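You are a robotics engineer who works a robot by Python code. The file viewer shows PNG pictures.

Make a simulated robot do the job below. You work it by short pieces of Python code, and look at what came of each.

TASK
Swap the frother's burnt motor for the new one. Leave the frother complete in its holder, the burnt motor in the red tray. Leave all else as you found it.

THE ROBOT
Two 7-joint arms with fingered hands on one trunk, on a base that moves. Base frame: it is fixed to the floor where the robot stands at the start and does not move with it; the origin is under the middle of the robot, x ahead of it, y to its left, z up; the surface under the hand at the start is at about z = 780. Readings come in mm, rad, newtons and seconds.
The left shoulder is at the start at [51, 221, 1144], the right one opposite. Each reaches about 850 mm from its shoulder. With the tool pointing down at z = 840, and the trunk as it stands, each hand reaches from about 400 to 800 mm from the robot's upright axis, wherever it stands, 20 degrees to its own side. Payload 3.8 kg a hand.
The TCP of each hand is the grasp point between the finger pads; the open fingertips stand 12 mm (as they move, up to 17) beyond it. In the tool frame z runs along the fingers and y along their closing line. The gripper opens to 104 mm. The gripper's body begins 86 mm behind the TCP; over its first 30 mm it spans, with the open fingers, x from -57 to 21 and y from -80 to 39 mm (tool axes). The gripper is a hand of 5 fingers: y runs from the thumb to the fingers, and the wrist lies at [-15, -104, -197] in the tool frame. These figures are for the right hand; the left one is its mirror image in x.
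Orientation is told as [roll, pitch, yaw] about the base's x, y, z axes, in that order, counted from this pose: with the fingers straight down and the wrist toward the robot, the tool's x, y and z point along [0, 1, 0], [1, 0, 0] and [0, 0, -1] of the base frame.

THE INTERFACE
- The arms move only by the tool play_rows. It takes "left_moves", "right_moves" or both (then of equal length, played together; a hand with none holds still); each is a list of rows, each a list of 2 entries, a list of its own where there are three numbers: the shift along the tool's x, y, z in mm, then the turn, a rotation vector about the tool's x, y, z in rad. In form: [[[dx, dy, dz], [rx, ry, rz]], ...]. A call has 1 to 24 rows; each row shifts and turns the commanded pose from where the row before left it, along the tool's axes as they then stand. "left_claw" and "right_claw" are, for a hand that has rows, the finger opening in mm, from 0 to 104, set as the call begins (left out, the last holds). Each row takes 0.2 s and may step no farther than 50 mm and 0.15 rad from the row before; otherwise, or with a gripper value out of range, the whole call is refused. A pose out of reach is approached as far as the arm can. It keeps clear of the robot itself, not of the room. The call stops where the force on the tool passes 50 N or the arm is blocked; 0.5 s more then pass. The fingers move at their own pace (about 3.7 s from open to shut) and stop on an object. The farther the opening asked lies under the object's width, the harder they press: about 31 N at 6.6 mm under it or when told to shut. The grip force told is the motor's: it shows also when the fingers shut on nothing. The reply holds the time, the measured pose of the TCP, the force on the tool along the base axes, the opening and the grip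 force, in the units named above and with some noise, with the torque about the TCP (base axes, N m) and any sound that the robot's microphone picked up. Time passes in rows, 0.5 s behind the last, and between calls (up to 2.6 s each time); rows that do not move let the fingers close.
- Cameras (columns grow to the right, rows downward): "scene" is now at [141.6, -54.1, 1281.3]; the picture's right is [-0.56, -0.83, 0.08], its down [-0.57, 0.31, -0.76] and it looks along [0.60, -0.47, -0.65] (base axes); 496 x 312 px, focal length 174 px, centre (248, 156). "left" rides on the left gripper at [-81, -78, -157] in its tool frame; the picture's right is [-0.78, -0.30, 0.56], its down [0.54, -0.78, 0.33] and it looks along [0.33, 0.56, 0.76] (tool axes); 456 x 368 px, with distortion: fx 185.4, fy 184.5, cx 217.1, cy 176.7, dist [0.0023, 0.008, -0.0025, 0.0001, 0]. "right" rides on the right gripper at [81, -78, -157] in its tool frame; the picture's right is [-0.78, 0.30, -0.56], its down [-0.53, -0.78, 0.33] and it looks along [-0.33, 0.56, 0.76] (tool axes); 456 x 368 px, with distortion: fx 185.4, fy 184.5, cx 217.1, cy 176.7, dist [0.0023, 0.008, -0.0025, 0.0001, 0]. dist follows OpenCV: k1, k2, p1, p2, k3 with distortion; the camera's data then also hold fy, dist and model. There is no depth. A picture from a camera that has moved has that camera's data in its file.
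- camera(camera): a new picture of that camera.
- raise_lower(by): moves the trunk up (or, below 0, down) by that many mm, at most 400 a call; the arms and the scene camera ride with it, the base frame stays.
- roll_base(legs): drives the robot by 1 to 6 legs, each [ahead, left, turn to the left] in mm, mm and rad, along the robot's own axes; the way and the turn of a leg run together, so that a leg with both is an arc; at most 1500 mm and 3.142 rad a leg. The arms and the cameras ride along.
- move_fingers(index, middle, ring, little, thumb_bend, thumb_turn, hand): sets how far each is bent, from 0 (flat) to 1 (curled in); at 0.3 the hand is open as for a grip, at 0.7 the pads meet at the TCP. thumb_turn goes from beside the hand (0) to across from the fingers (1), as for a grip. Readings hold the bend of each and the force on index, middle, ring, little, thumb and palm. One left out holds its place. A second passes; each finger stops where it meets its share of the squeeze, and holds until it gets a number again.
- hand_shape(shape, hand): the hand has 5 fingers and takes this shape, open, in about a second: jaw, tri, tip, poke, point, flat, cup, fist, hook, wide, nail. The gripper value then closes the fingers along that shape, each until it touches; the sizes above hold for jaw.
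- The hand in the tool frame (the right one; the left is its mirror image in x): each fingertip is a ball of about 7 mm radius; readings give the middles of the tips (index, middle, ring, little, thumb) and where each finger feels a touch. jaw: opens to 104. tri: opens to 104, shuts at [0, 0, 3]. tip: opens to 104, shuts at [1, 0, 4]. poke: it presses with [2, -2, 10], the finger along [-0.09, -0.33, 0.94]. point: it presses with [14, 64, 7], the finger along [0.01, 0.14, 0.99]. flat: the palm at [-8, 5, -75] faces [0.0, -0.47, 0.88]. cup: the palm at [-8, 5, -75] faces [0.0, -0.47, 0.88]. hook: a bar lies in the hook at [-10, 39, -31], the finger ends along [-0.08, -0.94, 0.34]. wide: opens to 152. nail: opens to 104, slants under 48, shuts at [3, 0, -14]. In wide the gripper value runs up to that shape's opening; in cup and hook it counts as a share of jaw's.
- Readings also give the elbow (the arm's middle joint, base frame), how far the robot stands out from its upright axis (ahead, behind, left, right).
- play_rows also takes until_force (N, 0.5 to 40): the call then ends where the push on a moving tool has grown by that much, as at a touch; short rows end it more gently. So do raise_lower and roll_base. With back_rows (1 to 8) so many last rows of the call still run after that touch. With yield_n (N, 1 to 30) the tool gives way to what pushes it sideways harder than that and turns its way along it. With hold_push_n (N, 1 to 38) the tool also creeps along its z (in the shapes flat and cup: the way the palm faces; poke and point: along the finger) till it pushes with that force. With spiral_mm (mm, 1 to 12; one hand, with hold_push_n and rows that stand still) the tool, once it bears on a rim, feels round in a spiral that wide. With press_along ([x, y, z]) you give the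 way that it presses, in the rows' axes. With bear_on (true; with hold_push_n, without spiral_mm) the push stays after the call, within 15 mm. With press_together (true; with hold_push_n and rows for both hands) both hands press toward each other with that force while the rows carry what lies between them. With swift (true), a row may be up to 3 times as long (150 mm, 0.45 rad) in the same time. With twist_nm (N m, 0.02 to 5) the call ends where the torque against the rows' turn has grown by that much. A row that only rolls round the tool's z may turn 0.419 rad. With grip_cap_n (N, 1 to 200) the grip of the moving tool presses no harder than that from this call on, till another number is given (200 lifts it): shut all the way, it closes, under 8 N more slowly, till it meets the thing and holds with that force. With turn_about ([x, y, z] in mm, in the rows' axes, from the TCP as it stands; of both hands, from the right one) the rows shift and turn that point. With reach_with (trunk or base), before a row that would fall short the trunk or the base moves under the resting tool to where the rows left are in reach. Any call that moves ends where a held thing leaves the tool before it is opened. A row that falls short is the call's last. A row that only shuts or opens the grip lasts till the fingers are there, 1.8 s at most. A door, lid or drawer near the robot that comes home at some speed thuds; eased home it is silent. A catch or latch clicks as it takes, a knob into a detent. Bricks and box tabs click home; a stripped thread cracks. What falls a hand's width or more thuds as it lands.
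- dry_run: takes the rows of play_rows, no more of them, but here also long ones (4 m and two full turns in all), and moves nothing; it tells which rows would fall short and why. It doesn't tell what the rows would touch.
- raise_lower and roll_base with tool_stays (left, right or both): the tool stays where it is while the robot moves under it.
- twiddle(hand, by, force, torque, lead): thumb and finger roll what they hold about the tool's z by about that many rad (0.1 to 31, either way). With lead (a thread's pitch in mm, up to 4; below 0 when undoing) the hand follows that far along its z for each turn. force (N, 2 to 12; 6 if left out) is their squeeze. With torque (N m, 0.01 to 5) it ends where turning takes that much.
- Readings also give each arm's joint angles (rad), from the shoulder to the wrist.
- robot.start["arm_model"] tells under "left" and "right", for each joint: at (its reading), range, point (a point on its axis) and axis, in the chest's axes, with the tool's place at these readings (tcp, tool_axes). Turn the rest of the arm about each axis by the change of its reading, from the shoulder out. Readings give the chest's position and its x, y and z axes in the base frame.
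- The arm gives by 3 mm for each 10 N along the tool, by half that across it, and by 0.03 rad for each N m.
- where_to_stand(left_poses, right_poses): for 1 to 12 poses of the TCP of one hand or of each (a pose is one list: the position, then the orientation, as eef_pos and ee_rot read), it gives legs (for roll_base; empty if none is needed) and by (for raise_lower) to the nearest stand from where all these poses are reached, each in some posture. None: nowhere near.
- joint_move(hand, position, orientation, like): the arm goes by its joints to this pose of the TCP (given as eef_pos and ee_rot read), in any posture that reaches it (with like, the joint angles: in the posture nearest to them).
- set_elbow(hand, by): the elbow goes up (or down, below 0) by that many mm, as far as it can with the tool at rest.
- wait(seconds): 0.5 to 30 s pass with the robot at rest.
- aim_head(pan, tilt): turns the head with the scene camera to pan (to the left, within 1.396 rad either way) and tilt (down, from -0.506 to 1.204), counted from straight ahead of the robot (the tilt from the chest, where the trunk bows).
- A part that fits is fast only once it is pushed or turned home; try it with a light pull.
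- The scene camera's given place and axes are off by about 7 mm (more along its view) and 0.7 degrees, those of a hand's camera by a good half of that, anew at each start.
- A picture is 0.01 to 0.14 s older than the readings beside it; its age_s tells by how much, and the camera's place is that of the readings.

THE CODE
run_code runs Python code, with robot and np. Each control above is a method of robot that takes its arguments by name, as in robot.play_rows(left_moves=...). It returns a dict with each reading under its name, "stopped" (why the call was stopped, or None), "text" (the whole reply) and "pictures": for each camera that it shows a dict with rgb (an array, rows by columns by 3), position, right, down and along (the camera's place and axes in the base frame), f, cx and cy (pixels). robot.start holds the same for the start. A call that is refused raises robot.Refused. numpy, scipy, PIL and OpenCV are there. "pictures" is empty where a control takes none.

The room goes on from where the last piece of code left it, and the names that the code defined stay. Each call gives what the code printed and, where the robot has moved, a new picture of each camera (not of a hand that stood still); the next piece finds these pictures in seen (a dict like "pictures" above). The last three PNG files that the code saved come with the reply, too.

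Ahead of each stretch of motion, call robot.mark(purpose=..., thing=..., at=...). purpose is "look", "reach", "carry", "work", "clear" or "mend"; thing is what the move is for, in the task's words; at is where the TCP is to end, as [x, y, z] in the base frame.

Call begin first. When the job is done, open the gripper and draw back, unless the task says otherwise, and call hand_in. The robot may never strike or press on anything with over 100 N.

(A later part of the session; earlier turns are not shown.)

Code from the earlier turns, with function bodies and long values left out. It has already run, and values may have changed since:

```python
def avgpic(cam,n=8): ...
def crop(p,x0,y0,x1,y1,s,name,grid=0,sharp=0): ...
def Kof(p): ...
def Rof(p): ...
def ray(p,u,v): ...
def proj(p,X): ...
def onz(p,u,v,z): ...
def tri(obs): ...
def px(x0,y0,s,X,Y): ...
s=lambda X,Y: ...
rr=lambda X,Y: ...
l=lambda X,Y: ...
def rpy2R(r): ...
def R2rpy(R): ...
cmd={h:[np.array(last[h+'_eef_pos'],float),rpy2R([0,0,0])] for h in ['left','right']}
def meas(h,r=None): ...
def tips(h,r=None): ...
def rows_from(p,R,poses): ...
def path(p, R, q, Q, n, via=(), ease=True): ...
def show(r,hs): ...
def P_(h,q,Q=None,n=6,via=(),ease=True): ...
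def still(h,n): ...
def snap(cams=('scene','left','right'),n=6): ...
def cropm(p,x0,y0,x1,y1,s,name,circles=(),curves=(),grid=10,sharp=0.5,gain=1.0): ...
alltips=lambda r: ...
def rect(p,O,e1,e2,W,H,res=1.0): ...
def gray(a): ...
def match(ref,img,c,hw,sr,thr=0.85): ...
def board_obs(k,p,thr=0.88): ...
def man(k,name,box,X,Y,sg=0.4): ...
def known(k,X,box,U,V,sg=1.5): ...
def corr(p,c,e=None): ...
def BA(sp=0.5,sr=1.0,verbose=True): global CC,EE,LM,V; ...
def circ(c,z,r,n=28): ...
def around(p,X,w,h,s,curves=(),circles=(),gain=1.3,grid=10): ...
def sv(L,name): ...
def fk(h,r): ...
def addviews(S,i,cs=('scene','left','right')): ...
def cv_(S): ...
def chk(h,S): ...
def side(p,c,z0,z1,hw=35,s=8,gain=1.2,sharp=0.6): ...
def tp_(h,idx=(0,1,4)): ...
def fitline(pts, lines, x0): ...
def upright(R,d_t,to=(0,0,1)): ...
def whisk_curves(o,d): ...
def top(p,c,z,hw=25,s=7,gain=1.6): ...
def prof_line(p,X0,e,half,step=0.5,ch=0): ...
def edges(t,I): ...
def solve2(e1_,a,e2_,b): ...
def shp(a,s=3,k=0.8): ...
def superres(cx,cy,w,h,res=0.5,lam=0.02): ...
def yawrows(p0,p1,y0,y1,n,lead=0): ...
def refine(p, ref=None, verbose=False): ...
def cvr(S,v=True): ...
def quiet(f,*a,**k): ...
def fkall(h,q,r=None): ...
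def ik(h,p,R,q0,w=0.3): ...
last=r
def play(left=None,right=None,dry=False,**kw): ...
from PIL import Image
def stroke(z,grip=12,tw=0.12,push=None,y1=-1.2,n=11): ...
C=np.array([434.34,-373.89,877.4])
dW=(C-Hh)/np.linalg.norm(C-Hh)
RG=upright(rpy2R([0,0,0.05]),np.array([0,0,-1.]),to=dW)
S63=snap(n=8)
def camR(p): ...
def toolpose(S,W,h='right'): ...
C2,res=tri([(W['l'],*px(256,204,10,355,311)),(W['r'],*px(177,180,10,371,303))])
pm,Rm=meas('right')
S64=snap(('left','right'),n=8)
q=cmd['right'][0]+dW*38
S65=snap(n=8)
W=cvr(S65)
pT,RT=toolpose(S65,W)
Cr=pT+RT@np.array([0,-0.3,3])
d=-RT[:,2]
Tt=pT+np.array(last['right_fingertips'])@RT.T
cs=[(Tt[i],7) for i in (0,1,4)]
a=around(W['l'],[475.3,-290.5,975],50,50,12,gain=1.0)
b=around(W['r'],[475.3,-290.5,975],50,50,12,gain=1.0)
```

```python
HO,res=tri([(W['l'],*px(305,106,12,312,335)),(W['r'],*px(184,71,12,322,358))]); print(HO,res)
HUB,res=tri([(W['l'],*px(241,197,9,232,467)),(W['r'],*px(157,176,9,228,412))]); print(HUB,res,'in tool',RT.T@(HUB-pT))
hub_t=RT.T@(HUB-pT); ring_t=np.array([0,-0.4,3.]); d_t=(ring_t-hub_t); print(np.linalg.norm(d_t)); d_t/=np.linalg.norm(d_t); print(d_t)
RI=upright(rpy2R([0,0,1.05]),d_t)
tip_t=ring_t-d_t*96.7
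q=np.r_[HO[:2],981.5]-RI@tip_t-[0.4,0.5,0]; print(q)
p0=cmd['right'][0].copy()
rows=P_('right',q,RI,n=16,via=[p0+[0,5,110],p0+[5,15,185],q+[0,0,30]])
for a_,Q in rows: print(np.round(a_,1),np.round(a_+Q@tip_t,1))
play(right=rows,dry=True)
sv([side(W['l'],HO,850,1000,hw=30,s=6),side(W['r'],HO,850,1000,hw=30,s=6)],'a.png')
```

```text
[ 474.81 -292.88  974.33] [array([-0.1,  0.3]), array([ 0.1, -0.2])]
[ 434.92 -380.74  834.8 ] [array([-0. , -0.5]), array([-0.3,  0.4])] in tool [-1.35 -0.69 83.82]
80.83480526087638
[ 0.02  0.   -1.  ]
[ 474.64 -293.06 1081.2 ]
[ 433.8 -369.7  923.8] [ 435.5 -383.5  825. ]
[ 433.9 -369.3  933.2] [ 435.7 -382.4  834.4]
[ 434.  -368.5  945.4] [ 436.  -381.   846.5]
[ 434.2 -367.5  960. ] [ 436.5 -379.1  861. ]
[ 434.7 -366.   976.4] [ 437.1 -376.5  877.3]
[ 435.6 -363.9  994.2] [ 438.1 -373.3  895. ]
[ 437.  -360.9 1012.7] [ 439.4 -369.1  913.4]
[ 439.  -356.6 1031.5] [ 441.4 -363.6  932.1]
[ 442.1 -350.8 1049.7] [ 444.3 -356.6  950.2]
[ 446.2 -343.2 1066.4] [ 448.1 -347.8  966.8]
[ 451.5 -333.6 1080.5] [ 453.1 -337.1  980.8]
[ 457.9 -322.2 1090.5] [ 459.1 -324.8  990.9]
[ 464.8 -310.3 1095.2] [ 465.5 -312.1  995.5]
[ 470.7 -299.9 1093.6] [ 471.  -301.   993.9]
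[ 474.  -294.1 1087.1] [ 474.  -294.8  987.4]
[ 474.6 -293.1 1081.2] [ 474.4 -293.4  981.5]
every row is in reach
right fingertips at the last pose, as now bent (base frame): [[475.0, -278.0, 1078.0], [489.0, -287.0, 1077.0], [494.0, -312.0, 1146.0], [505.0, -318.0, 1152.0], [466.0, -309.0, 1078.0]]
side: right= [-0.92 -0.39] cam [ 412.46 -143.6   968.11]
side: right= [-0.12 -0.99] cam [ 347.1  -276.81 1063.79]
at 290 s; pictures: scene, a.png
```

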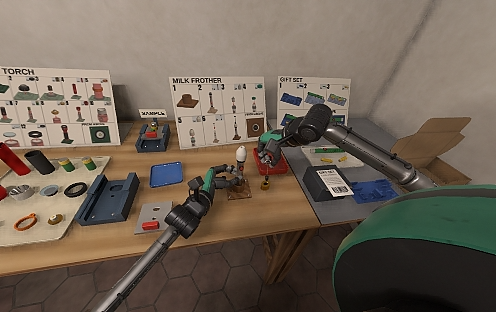

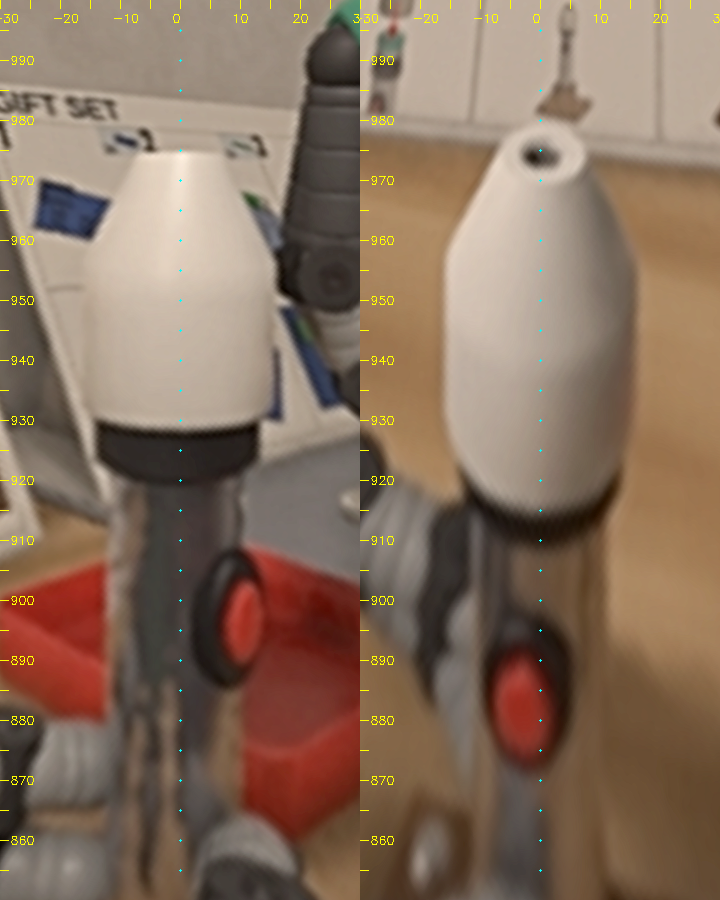

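```python
q=np.r_[HO[:2],980.0]-RI@tip_t-[0.4,0.5,0]
robot.mark(purpose='carry',thing="frother's whisk",at=[float(x) for x in q])
rows=P_('right',q,RI,n=17,via=[p0+[0,5,110],p0+[5,15,185],q+[0,0,28]])
r=play(right=rows)
S66=snap(('left','right'),n=10); W=cvr(S66)
pT,RT=toolpose(S66,W); print('tool',pT, 'tip pred',pT+RT@tip_t)
sv([side(W['l'],HO,955,1015,hw=22,s=13),side(W['r'],HO,955,1015,hw=22,s=13)],'a.png')
sv([side(W['l'],HO,940,1100,hw=40,s=5),side(W['r'],HO,940,1100,hw=40,s=5)],'b.png')
sv([around(W['r'],HO+[0,0,5],36,30,24,gain=1.2)],'c.png')
```

```text
t 294.2 stopped: None
right pos [475.9, -294.4, 1079.6] rot [0.019, -0.012, 1.044] F [0.4, 0.8, -1.2] T [-0.01, -0.01, -0.02] w 15.4 gf 5.2 ff [2.5, 2.3, 0.0, 0.1, 4.4, 0.0]
   tips [[9.2, 14.2, 3.8], [-7.5, 13.6, 4.6], [-24.3, -3.0, -63.9], [-35.6, -5.8, -69.8], [0.4, -17.1, 3.2]]
  > left_touch: [[-8.2, 9.5, 5.3], [8.1, 10.0, 4.2], -, -, [0.2, -11.0, 4.8]]
  > right_touch: [[7.0, 8.5, 4.0], [-4.4, 9.1, 4.0], -, -, [0.0, -11.6, 2.6]]
  > right joints allow a turn about the tool's z of: [3.142, -1.745]
refine 21 2 [-0.37 -0.32 -0.57  0.23  0.14 -0.12] rms 0.28
refine 7 0 [-0.17 -0.01  0.44  0.9  -1.31  0.35] rms 0.08
tool [ 474.78 -293.87 1079.41] tip pred [ 474.65 -293.25  979.71]
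side: right= [-0.92 -0.39] cam [ 412.51 -143.66  968.18]
side: right= [ 0.29 -0.96] cam [ 368.45 -325.22 1237.78]
side: right= [-0.92 -0.39] cam [ 412.51 -143.66  968.18]
side: right= [ 0.29 -0.96] cam [ 368.45 -325.22 1237.78]
box (159, 208, 24)
at 294 s; pictures: scene, right, a.png, b.png, c.png
```

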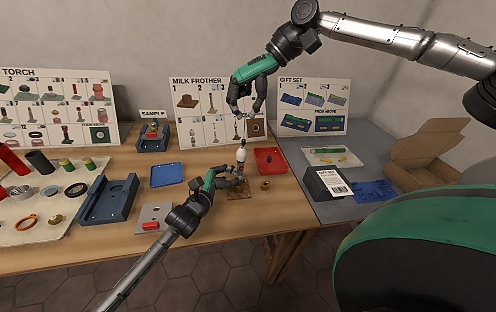

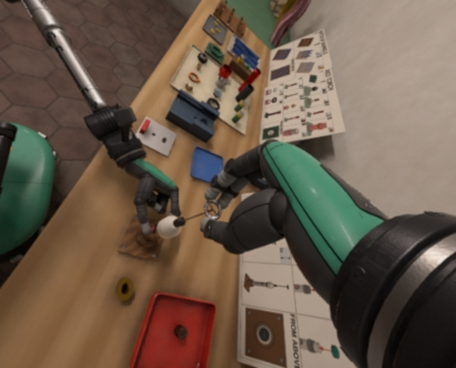

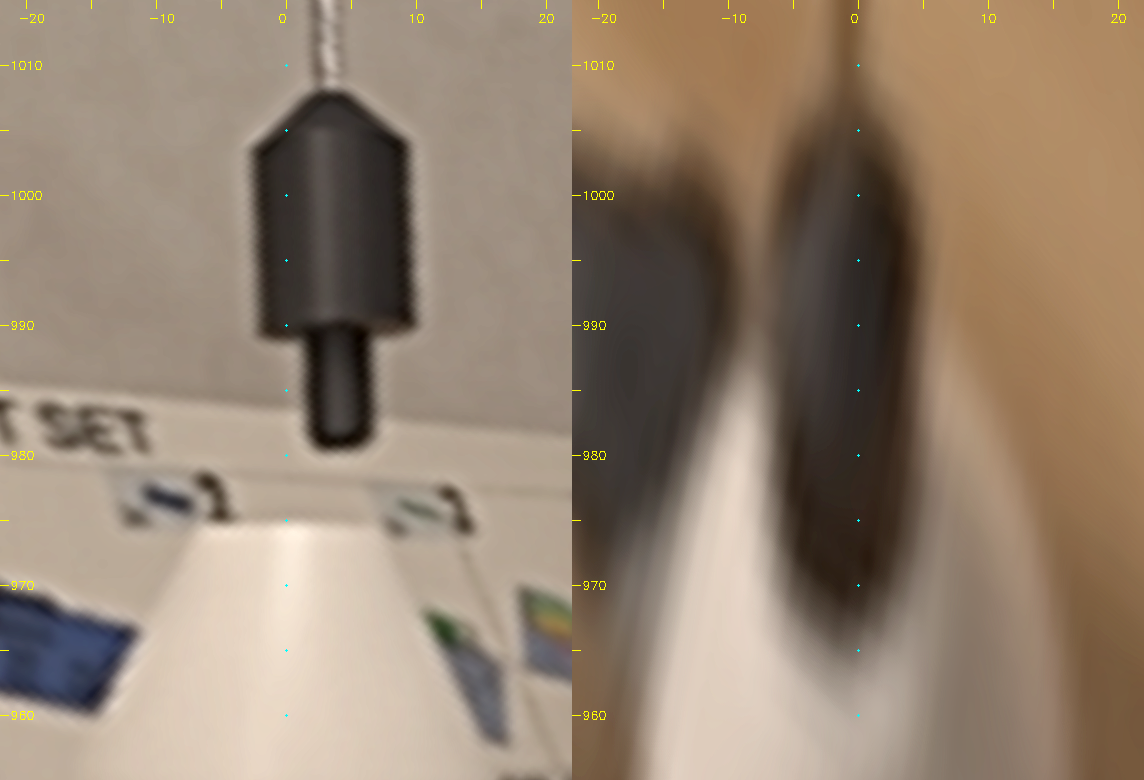

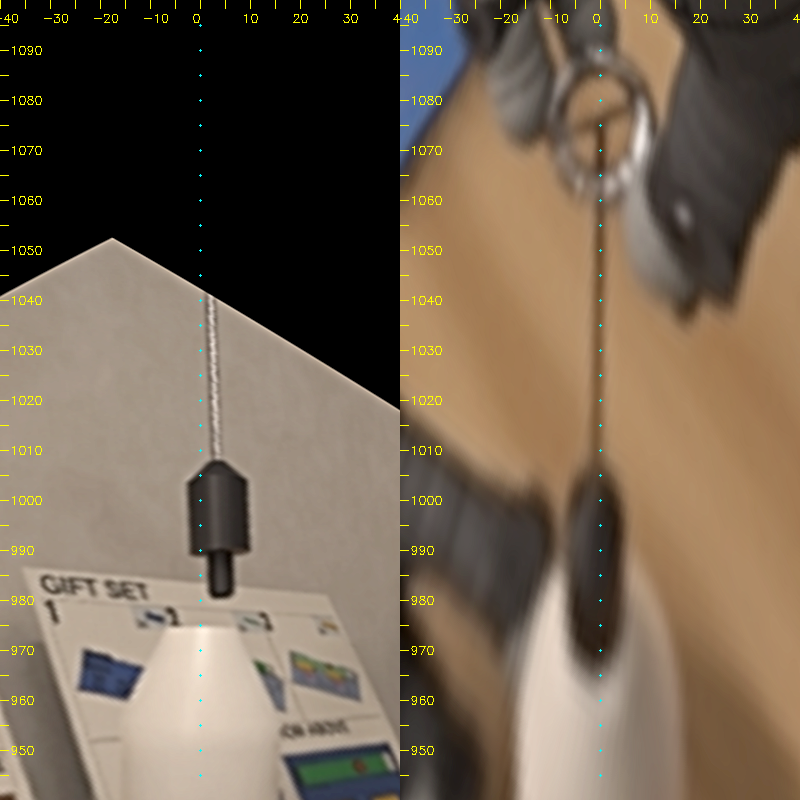

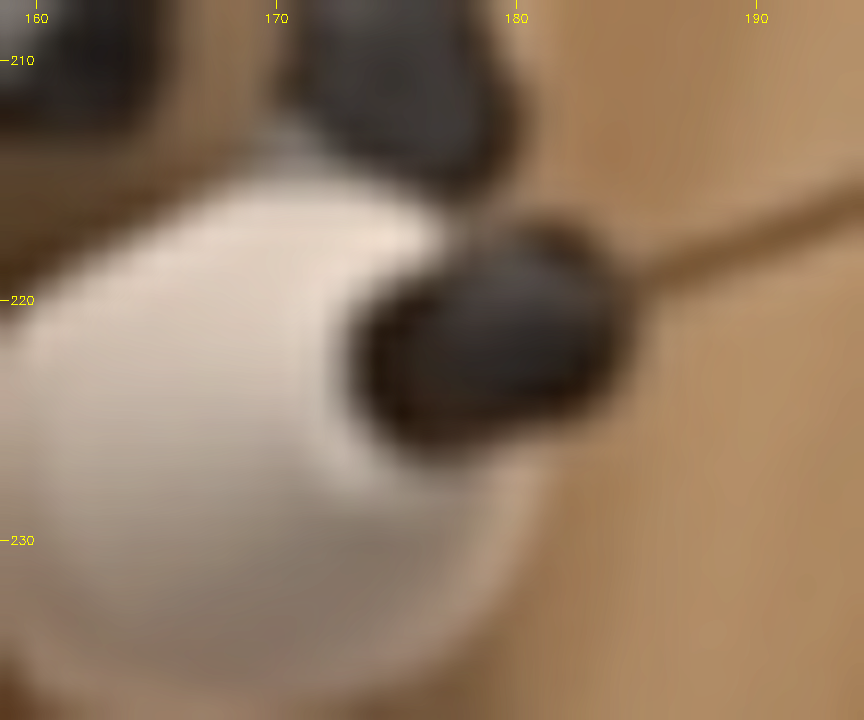

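```python
S67=snap(('left','right'),n=10)
ims=[cropm(cv_(S_)['r'],168,192,228,232,8,None,(),(),gain=1.3,grid=10) for S_ in (S64,S65,S66,S67)]
Image.fromarray(np.vstack([np.hstack(ims[:2]),np.hstack(ims[2:])]).astype(np.uint8)).save('a.png')
W=cvr(S67)
def prof(cam,xy,z,hw=25,dz=1.0):
    d=np.r_[np.array(xy[:2])-cam['position'][:2],0]; d/=np.linalg.norm(d); e=np.cross(d,[0,0,1])
    a=rect(cam,np.array([xy[0],xy[1],z+dz])-e*hw,e,np.array([0,0,-1.]),2*hw,2*dz,0.1).astype(float).mean(0)
    return (np.arange(len(a))+0.5)*0.1-hw,a
def edges(cam,xy,z,guess,ch=None,win=1.8,dz=1.0):
    x,a=prof(cam,xy,z,dz=dz); out=[]
    from scipy.ndimage import gaussian_filter1d as gf
    g=np.linalg.norm(gf(a,4,axis=0,order=1),axis=1) if ch is None else np.abs(gf(a[:,ch],4,order=1))
    for g0 in guess:
        m=np.abs(x-g0)<win; w=np.clip(g[m]-0.6*g[m].max(),0,None); out.append((x[m]*w).sum()/w.sum())
    return np.round(out,2),round(float(np.mean(out)),2)
print('L sleeve',edges(W['l'],HO,984,[1.7,6.6]))
print('L hub',edges(W['l'],HO,993,[-2,9.7]),edges(W['l'],HO,1001,[-2.3,9.4]))
print('L cap',edges(W['l'],HO,973,[-7.7,8.6],dz=0.5),'collar',edges(W['l'],HO,926,[-13.5,13.5]))
print('R hub',edges(W['r'],HO,980,[-6.5,4.3],win=2.5,dz=2),edges(W['r'],HO,997,[-6.5,4.8],win=2.5,dz=2))
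print('R cap',edges(W['r'],HO,945,[-16.5,16],ch=2,win=3,dz=3),edges(W['r'],HO,935,[-16.5,16],ch=2,win=3,dz=3),edges(W['r'],HO,915,[-15,14.5],ch=2,win=3,dz=3))
sv([side(W['r'],HO,880,1010,hw=25,s=6),side(W['l'],HO,880,1010,hw=25,s=6)],'b.png')
```

```text
refine 21 2 [-0.37 -0.31 -0.57  0.25  0.14 -0.12] rms 0.28
refine 7 0 [-0.17 -0.01  0.44  0.89 -1.33  0.32] rms 0.08
L sleeve (array([1.5 , 6.82]), 4.16)
L hub (array([-2.19,  9.88]), 3.84) (array([-2.55,  9.57]), 3.51)
L cap (array([-7.27,  7.66]), 0.2) collar (array([-14.01,  13.47]), -0.27)
R hub (array([-6.86,  4.8 ]), -1.03) (array([-7.18,  4.64]), -1.27)
R cap (array([-16.45,  16.63]), 0.09) (array([-16.49,  16.95]), 0.23) (array([-16.03,  15.81]), -0.11)
side: right= [ 0.29 -0.96] cam [ 368.45 -325.22 1237.78]
side: right= [-0.92 -0.39] cam [ 412.51 -143.67  968.17]
at 294 s; pictures: a.png, b.png
```

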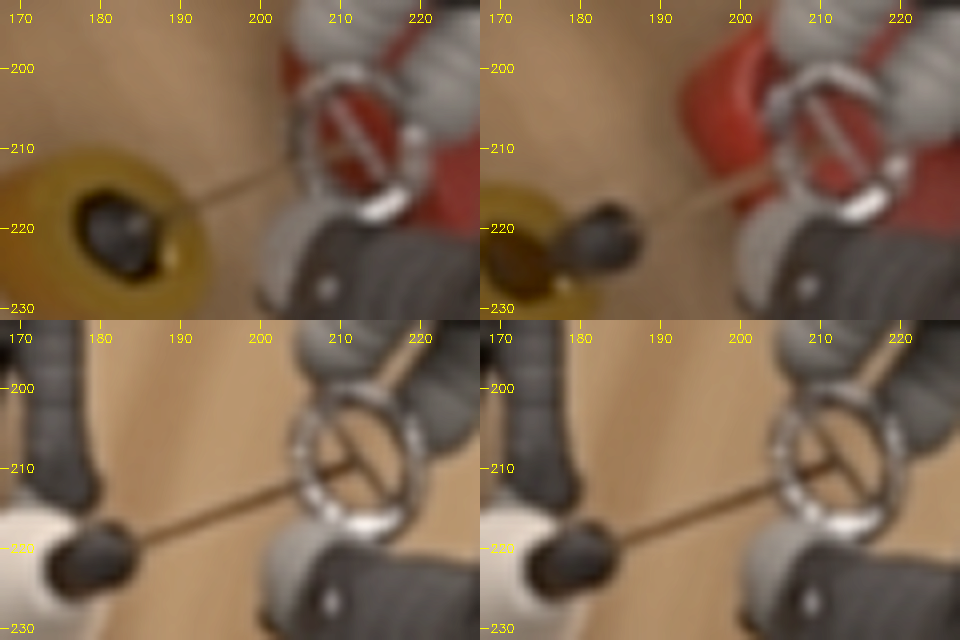

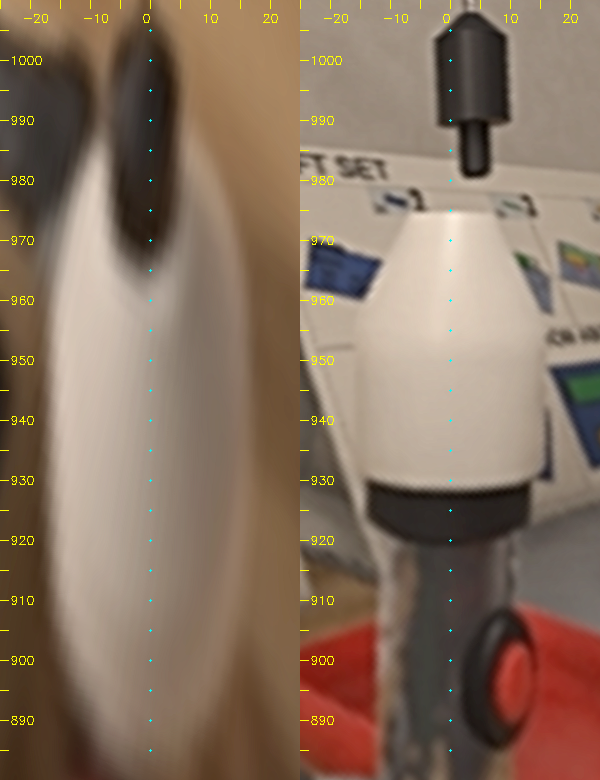

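```python
def evec(cam,xy):
    d=np.r_[np.array(xy[:2])-cam['position'][:2],0]; d/=np.linalg.norm(d); return np.cross(d,[0,0,1])[:2]
E=np.array([evec(W['l'],HO),evec(W['r'],HO)])
dtip=np.linalg.solve(E,[4.1,-1.45]); print(dtip)
print('stem L',edges(W['l'],HO,1034,[1.2,3.4],win=1.0,dz=2),edges(W['l'],HO,1012,[2.1,4.3],win=1.0,dz=2))
slope=np.linalg.solve(E,[-0.040,0.012]); print(slope)
dw=np.r_[slope,1]; dw/=np.linalg.norm(dw)
p,R=cmd['right']
tipw=np.r_[HO[:2]+dtip,980.5]
tip_t=RT.T@(tipw-pT); d_t=RT.T@dw; print(tip_t,d_t)
Rn=upright(R,R.T@dw)
q=p+R@tip_t-Rn@tip_t-np.r_[dtip,3.3]; print(q-p)
robot.mark(purpose='carry',thing="frother's whisk",at=[float(x) for x in q])
r=play(right=P_('right',q,Rn,n=3))
S68=snap(('left','right'),n=10); W=cvr(S68)
sv([side(W['l'],HO,955,1015,hw=22,s=13),side(W['r'],HO,955,1015,hw=22,s=13)],'a.png')
def offs(W,zt):
    s=edges(W['l'],HO,zt+5,[-2.5,2.8],win=2); h1=edges(W['l'],HO,zt+12.5,[-6,6.2],win=2.5); h2=edges(W['l'],HO,zt+20.5,[-6,6.2],win=2.5); st=edges(W['l'],HO,1034,[-1.1,1.1],win=1.1,dz=2)
    c=edges(W['l'],HO,973,[-7.5,7.8],dz=0.5)
    rh=[edges(W['r'],HO,z,[-5.8,5.8],win=2.5,dz=2) for z in (zt,zt+16)]
    rc=[edges(W['r'],HO,z,[-16.5,16.5],ch=2,win=3,dz=3) for z in (945,935)]
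    print('L sleeve',s,'hub',h1,h2,'stem',st,'cap',c); print('R hub',rh,'cap',rc)
offs(W,977.2)
```

```text
[-4.5   0.15]
stem L (array([1.87, 2.88]), 2.38) (array([2.73, 3.86]), 3.29)
[0.04 0.  ]
[ 2.42 -2.46 98.96] [-0.02  0.03 -1.  ]
[ 0.24 -0.2  -3.19]
t 295.2 stopped: None
right pos [474.1, -294.4, 1076.2] rot [-0.019, -0.033, 1.047] F [-1.3, -0.4, -0.6] T [0.01, 0.0, 0.0] w 13.8 gf 4.9 ff [2.6, 2.2, 0.0, 0.0, 4.3, 0.0]
   tips [[9.2, 14.2, 3.8], [-7.5, 13.6, 4.6], [-24.3, -3.0, -63.9], [-35.6, -5.8, -69.8], [0.9, -16.9, 2.6]]
  > left_touch: [[-7.6, 10.1, 4.7], [8.3, 9.4, 5.0], -, -, [0.4, -11.1, 4.6]]
  > right_touch: [[6.8, 9.7, 4.0], [-4.4, 9.5, 3.9], -, -, [0.1, -11.2, 2.6]]
  > right joints allow a turn about the tool's z of: [3.491, -1.92]
refine 21 2 [-0.41 -0.42 -0.57  0.16  0.23 -0.13] rms 0.28
refine 9 0 [ 0.02 -0.11  0.25  0.99  0.08 -0.04] rms 0.07
side: right= [-0.92 -0.39] cam [ 412.51 -143.63  968.21]
side: right= [ 0.28 -0.96] cam [ 361.88 -325.21 1230.21]
L sleeve (array([-3.37,  1.86]), -0.76) hub (array([-6.6 ,  5.41]), -0.6) (array([-6.49,  5.6 ]), -0.44) stem (array([-0.2 ,  0.69]), 0.24) cap (array([-7.28,  7.67]), 0.19)
R hub [(array([-5.63,  4.24]), -0.7), (array([-7.45,  4.12]), -1.66)] cap [(array([-16.63,  16.42]), -0.1), (array([-16.52,  16.58]), 0.03)]
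at 295 s; pictures: scene, right, a.png
```

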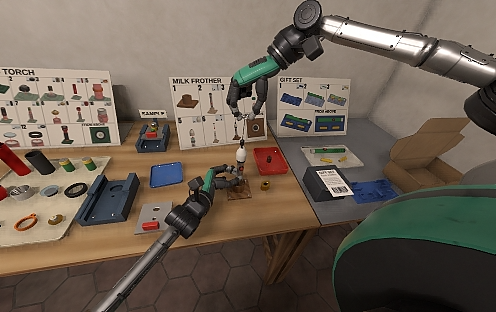

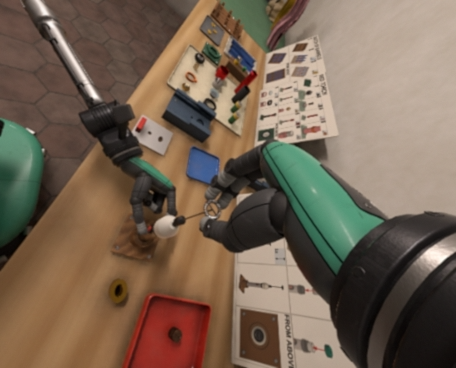

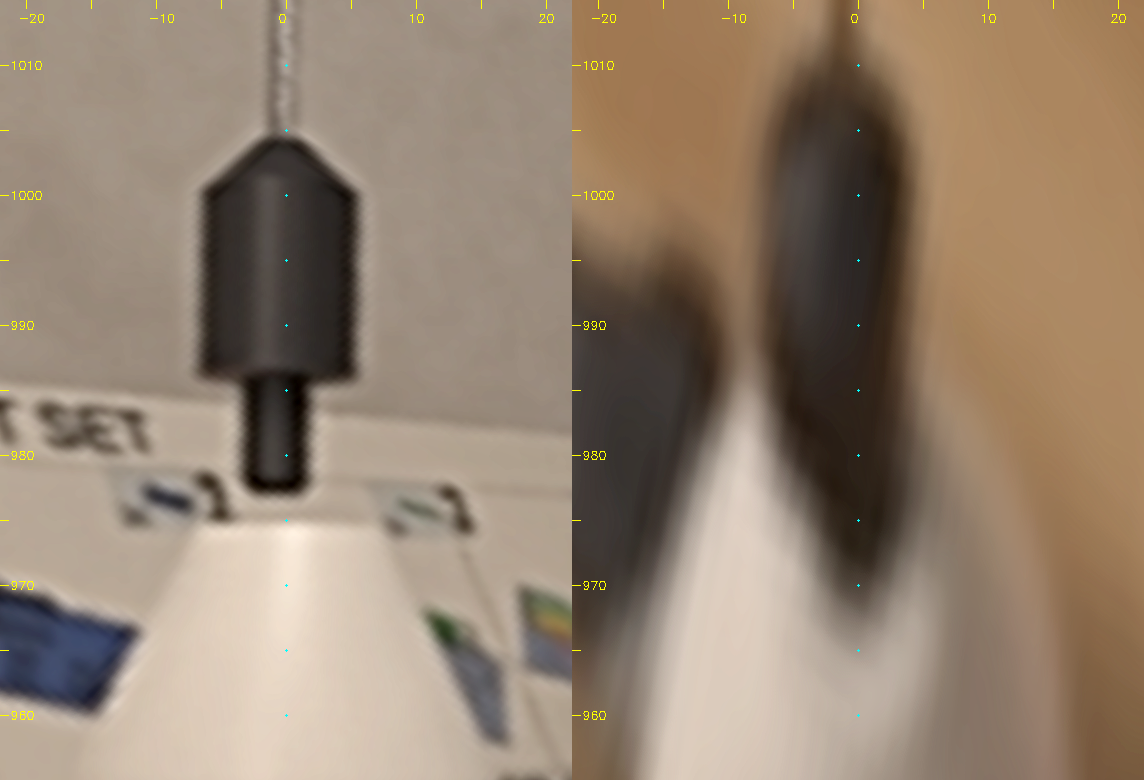

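```python
def stemR(W,zs=(1015,1030,1045,1055)):
    out=[]
    for z in zs:
        x,a=prof(W['r'],HO,z,dz=4); g=a[:,0]; m=np.abs(x+0.5)<4
        bg=np.interp(x[m],[x[m][0],x[m][-1]],[g[m][0],g[m][-1]]); w=np.clip(bg-g[m],0,None); w=np.clip(w-0.4*w.max(),0,None)
        out.append(round(float((x[m]*w).sum()/w.sum()),2))
    return out
print('stem R',stemR(W))
E=np.array([evec(W['l'],HO),evec(W['r'],HO)])
dtip=np.linalg.solve(E,[-1.05,-1.85]); print(dtip)
q=cmd['right'][0]-np.r_[dtip,0.9]
r=quiet(play,right=P_('right',q,n=2))
S69=snap(('left','right'),n=10); W=cvr(S69)
sv([side(W['l'],HO,955,1015,hw=22,s=13),side(W['r'],HO,955,1015,hw=22,s=13)],'a.png')
offs(W,976.3); print('stem R',stemR(W))
```

```text
stem R [-1.17, -1.02, -0.66, -0.34]
[0.3  2.01]
t 295.8 None R [474.7, -295.8, 1076.1] 1.05 F [1.3, 0.8, 0.1] T [-0.01, 0.0, 0.03] w 13.8 | L [477.0, -285.3, 863.4] [-0.1, 0.8, 0.3] []
refine 21 2 [-0.4  -0.39 -0.55  0.16  0.19 -0.12] rms 0.28
refine 9 0 [ 0.3  -0.13  0.67  2.19  0.23 -1.2 ] rms 0.07
side: right= [-0.92 -0.39] cam [ 412.5  -143.65  968.19]
side: right= [ 0.29 -0.96] cam [ 361.15 -327.59 1229.26]
L sleeve (array([-2.02,  3.11]), 0.55) hub (array([-5.24,  6.66]), 0.71) (array([-5.09,  6.76]), 0.83) stem (array([-0.11,  1.25]), 0.57) cap (array([-7.23,  7.72]), 0.25)
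R hub [(array([-4.51,  5.94]), 0.72), (array([-5.32,  6.33]), 0.51)] cap [(array([-16.64,  16.1 ]), -0.27), (array([-16.79,  16.32]), -0.24)]
stem R [1.0, 1.16, 1.47, 1.7]
at 296 s; pictures: scene, a.png
```

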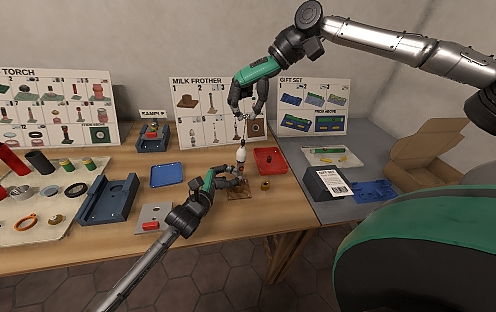

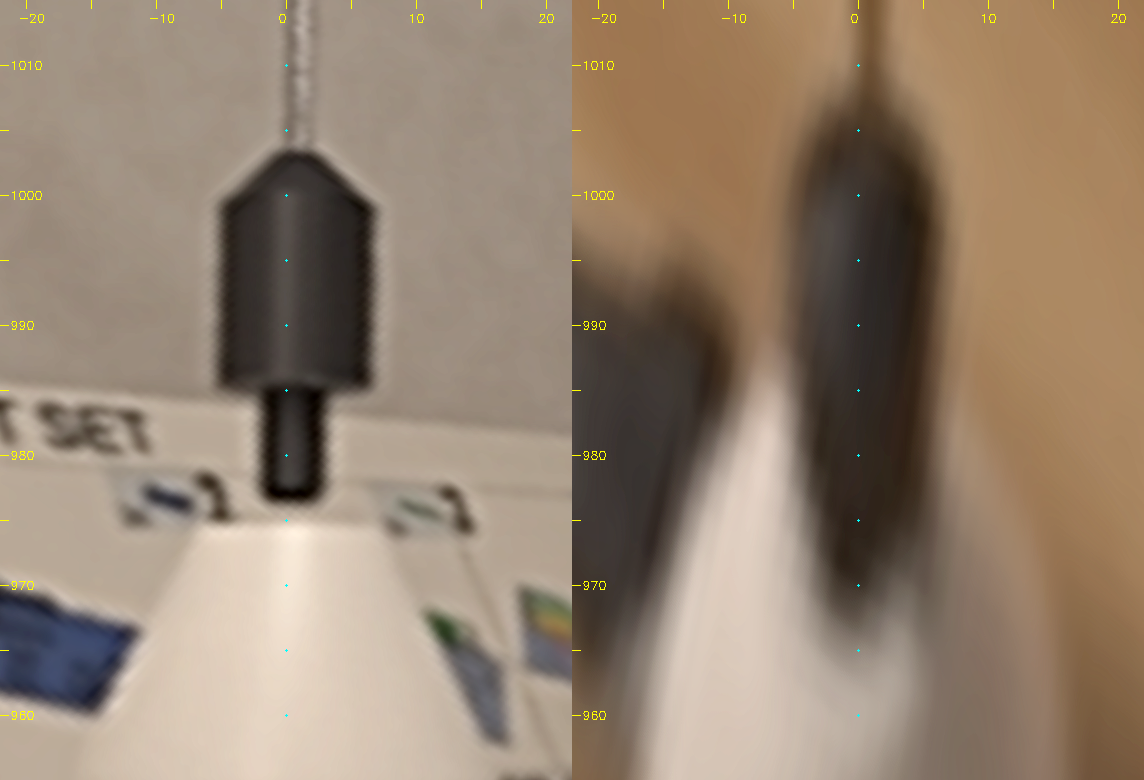

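```python
p,R=cmd['right']; p=p.copy()
robot.mark(purpose='work',thing="frother's whisk",at=[float(p[0]),float(p[1]+0.5),float(p[2]-10)])
rows=[(p+[0.03,0.45,-z],R) for z in (0.5,1.5,2.7,4,5.5,7,8.5,10)]
r=play(right=rows,until_force=2)
if r['stopped']: cmd['right'][0][:2]=rows[0][0][:2]
S70=snap(('left','right'),n=8); W=cvr(S70)
sv([side(W['l'],HO,955,1015,hw=22,s=13),side(W['r'],HO,955,1015,hw=22,s=13)],'a.png')
sv([cropm(cv_(S_)['r'],168,192,228,232,10,None,(),(),gain=1.3,grid=10) for S_ in (S69,S70)],'b.png')
```

```text
t 297.6 stopped: stopped in row 6 (right hand): the force on the tool changed by as much as was asked; the commanded pose now lies on the row's line, as far along as the tool got
right pos [475.9, -297.2, 1071.4] rot [-0.017, -0.032, 1.047] F [0.3, 0.2, 0.4] T [0.01, 0.01, -0.03] w 14.5 gf 5.2 ff [2.6, 2.4, 0.0, 0.0, 4.9, 0.0]
   tips [[9.2, 14.2, 3.8], [-8.3, 13.0, 4.2], [-24.3, -3.0, -63.9], [-35.6, -5.8, -69.8], [-0.1, -17.4, 3.5]]
  > left_touch: [[-8.6, 11.1, 4.9], [8.3, 10.2, 4.7], -, -, [0.2, -10.8, 5.3]]
  > right_touch: [[6.3, 9.2, 4.1], [-6.2, 8.8, 3.4], -, -, [0.5, -11.2, 3.5]]
  > right joints allow a turn about the tool's z of: [3.491, -2.094]
  > stopped in row 6 (right hand): the force on the tool changed by as much as was asked; the commanded pose now lies on the row's line, as far along as the tool got
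refine 21 2 [-0.46 -0.5  -0.6  -0.18  0.32 -0.32] rms 0.29
refine 9 0 [ 0.02  0.7   0.57 -0.65 -0.01  1.34] rms 0.08
side: right= [-0.92 -0.38] cam [ 412.68 -143.46  968.24]
side: right= [ 0.29 -0.96] cam [ 362.04 -326.86 1226.1 ]
at 298 s; pictures: scene, right, a.png, b.png
```

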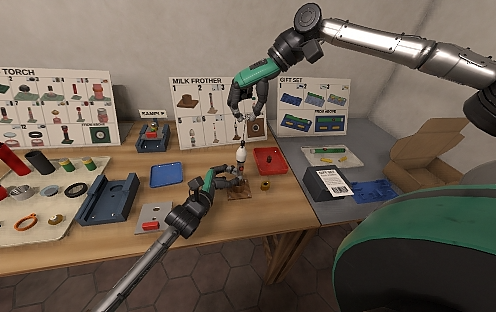

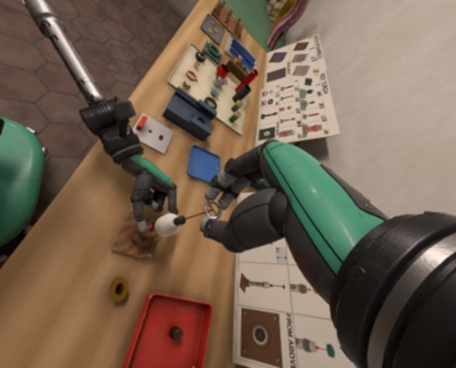

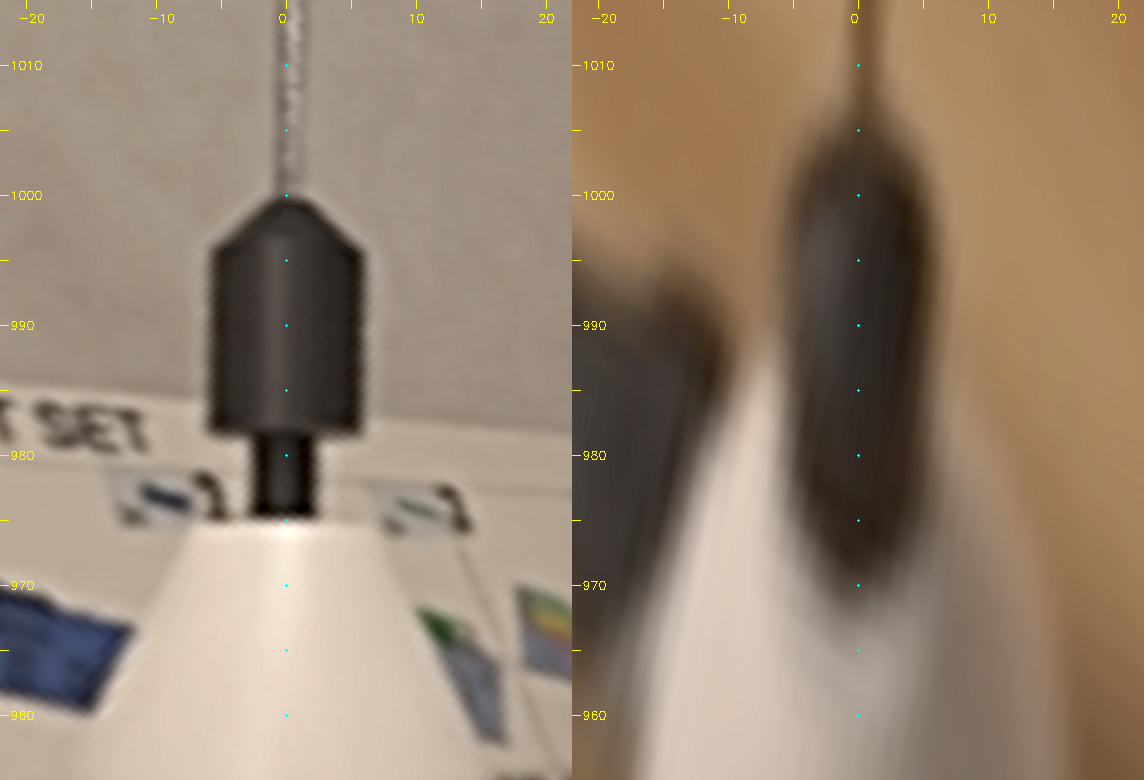

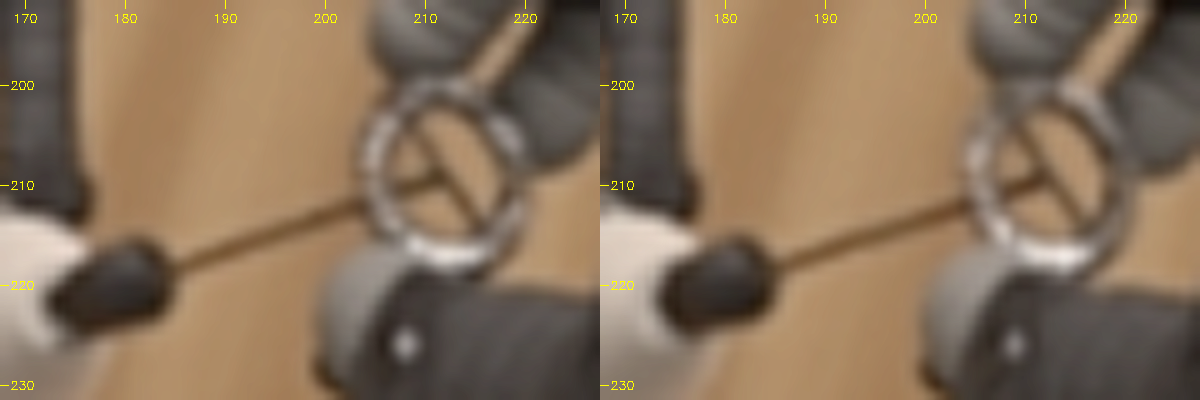

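```python
p,R=cmd['right']; p=p.copy()
robot.mark(purpose='work',thing="frother's whisk",at=[float(p[0]),float(p[1]+0.5),float(p[2]-7)])
r=play(right=still('right',1),right_claw=0,grip_cap_n=15)
Sa=snap(('left','right'),n=5); Wa=cvr(Sa)
ims=[side(Wa['l'],HO,955,1015,hw=22,s=13)]; SS=[Sa]
if r['right_width']>8.5:
    rows=[(p+[0,0.1*i,-0.8*i],R) for i in range(1,7)]
    r=play(right=rows,until_force=8)
    if r['stopped']: cmd['right'][0][:2]=rows[-1][0][:2]
    print(r['left_contact_force'])
    S71=snap(('left','right'),n=8); W=cvr(S71); ims.append(side(W['l'],HO,955,1015,hw=22,s=13)); SS.append(S71)
sv(ims,'a.png')
sv([cropm(cv_(S_)['r'],168,192,228,232,10,None,(),(),gain=1.3,grid=10) for S_ in SS],'b.png')
```

```text
t 298.2 stopped: None
right pos [475.9, -297.1, 1071.4] rot [-0.017, -0.032, 1.047] F [0.3, 0.4, -0.7] T [0.01, 0.02, 0.0] w 13.9 gf 10.7 ff [5.2, 5.2, 0.0, 0.0, 9.9, 0.0]
   tips [[9.4, 12.7, 3.5], [-8.3, 13.0, 4.2], [-25.1, -4.6, -64.2], [-35.6, -5.8, -69.8], [0.4, -15.9, 2.6]]
  > left_mean force: [0.19, 0.53, 0.06]
  > left_touch: [[-8.7, 10.1, 5.0], [8.3, 10.1, 6.1], -, -, [-0.6, -11.9, 4.6]]
  > right_mean force: [0.12, -0.31, -0.06]
  > right_touch: [[7.2, 10.0, 4.3], [-6.5, 8.6, 3.4], -, -, [-0.2, -10.3, 3.2]]
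  > right joints allow a turn about the tool's z of: [3.491, -2.094]
refine 21 2 [-0.52 -0.57 -0.59 -0.19  0.31 -0.24] rms 0.29
refine 9 0 [ 0.03  0.65  0.55 -0.66 -0.    1.44] rms 0.08
side: right= [-0.92 -0.38] cam [ 412.66 -143.51  968.24]
t 299.7 stopped: None
right pos [474.3, -294.5, 1069.6] rot [-0.019, -0.036, 1.049] F [0.6, 0.4, 5.3] T [0.0, 0.0, 0.02] w 14.4 gf 15.1 ff [8.4, 8.4, 0.0, 0.1, 15.3, 0.0]
   tips [[7.8, 12.6, 3.9], [-9.9, 12.0, 4.6], [-25.1, -4.6, -64.2], [-37.2, -5.2, -70.6], [0.8, -14.6, 2.0]]
  > left_touch: [[-8.9, 11.5, 5.3], [7.6, 9.3, 5.5], -, -, [0.1, -10.6, 4.5]]
  > right_touch: [[6.3, 8.4, 2.9], [-6.7, 8.9, 3.8], -, -, [0.3, -11.0, 3.2]]
  > right joints allow a turn about the tool's z of: [3.491, -2.269]
[0.5, 0.2, 0.7]
refine 21 2 [-0.32 -0.45 -0.55 -0.    0.11 -0.37] rms 0.27
refine 9 0 [-0.09 -0.55 -0.4   0.64  0.7  -0.19] rms 0.14
side: right= [-0.92 -0.39] cam [ 412.32 -143.49  968.28]
at 300 s; pictures: scene, a.png, b.png
```

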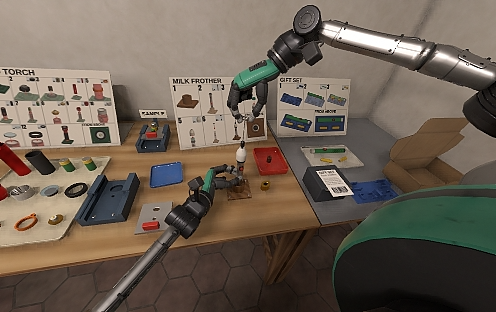

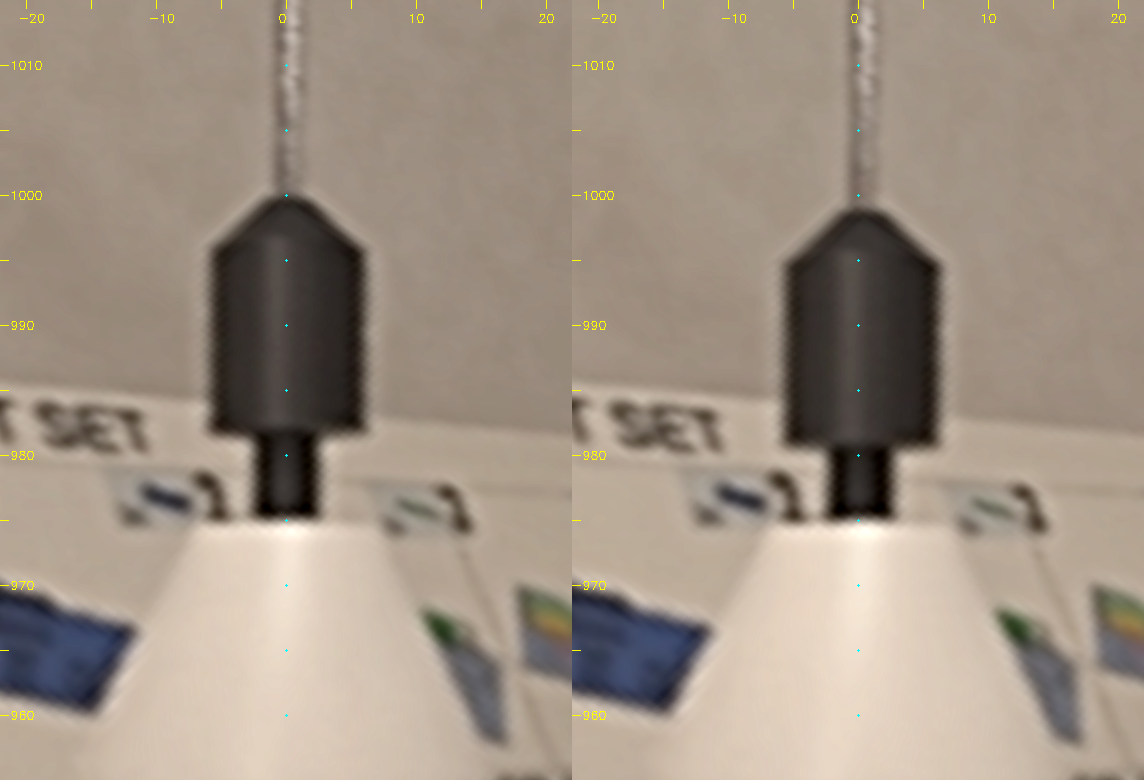

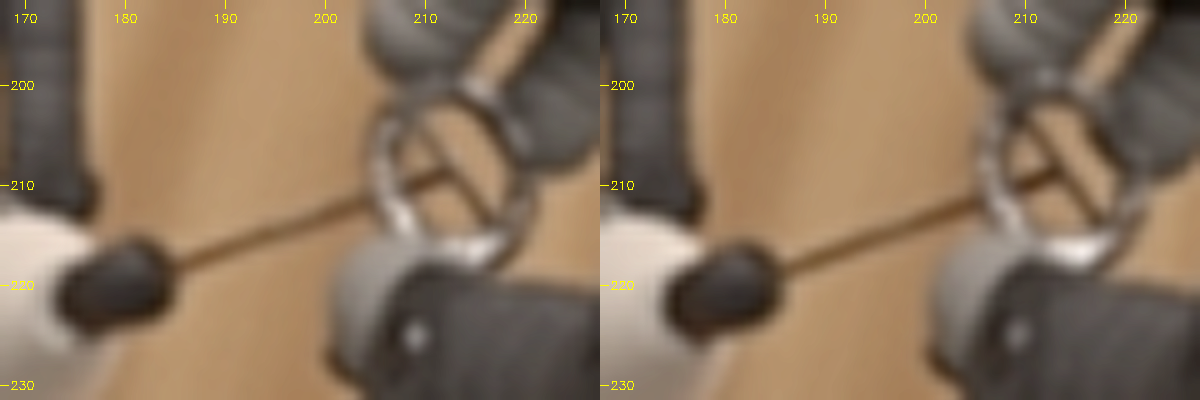

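```python
p,R=cmd['right']; p=p.copy()
rows=[(p+[0,0,-0.8*i],R) for i in range(1,7)]
r=play(right=rows,until_force=7)
if r['stopped']: cmd['right'][0][:2]=rows[-1][0][:2]
print(r['left_contact_force'])
S72=snap(('left','right'),n=8); W=cvr(S72)
sv([ims[-1],side(W['l'],HO,955,1015,hw=22,s=13)],'a.png')
sv([cropm(cv_(S_)['r'],168,192,228,232,10,None,(),(),gain=1.3,grid=10) for S_ in (S71,S72)],'b.png')
print(stemR(W,(1010,1025,1040)))
```

```text
t 301.4 stopped: None
right pos [473.3, -294.8, 1061.8] rot [-0.018, -0.033, 1.049] F [0.4, -0.2, -0.2] T [-0.01, -0.01, -0.01] w 7.1 gf 6.6 ff [0.0, 0.0, 0.1, 0.1, 0.0, 0.0]
   tips [[7.5, 8.1, 2.5], [-8.5, 3.7, 2.0], [-25.1, -4.6, -64.2], [-37.2, -5.2, -70.6], [1.3, -3.0, -0.3]]
  > left_touch: [[-9.5, 10.6, 4.4], [7.8, 9.2, 4.7], -, -, [-0.6, -11.0, 4.7]]
  > right joints allow a turn about the tool's z of: [3.491, -2.269]
[-0.6, 0.2, 0.7]
refine 21 2 [-0.44 -0.44 -0.66 -0.24  0.4  -0.24] rms 0.29
refine 7 0 [-0.06 -0.07 -0.23 -1.64 -0.6  -0.12] rms 0.25
side: right= [-0.92 -0.38] cam [ 412.6  -143.54  968.34]
code101:6: RuntimeWarning: invalid value encountered in scalar divide
  out.append(round(float((x[m]*w).sum()/w.sum()),2))
[nan, -1.05, 3.21]
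at 301 s; pictures: scene, right, a.png, b.png
```

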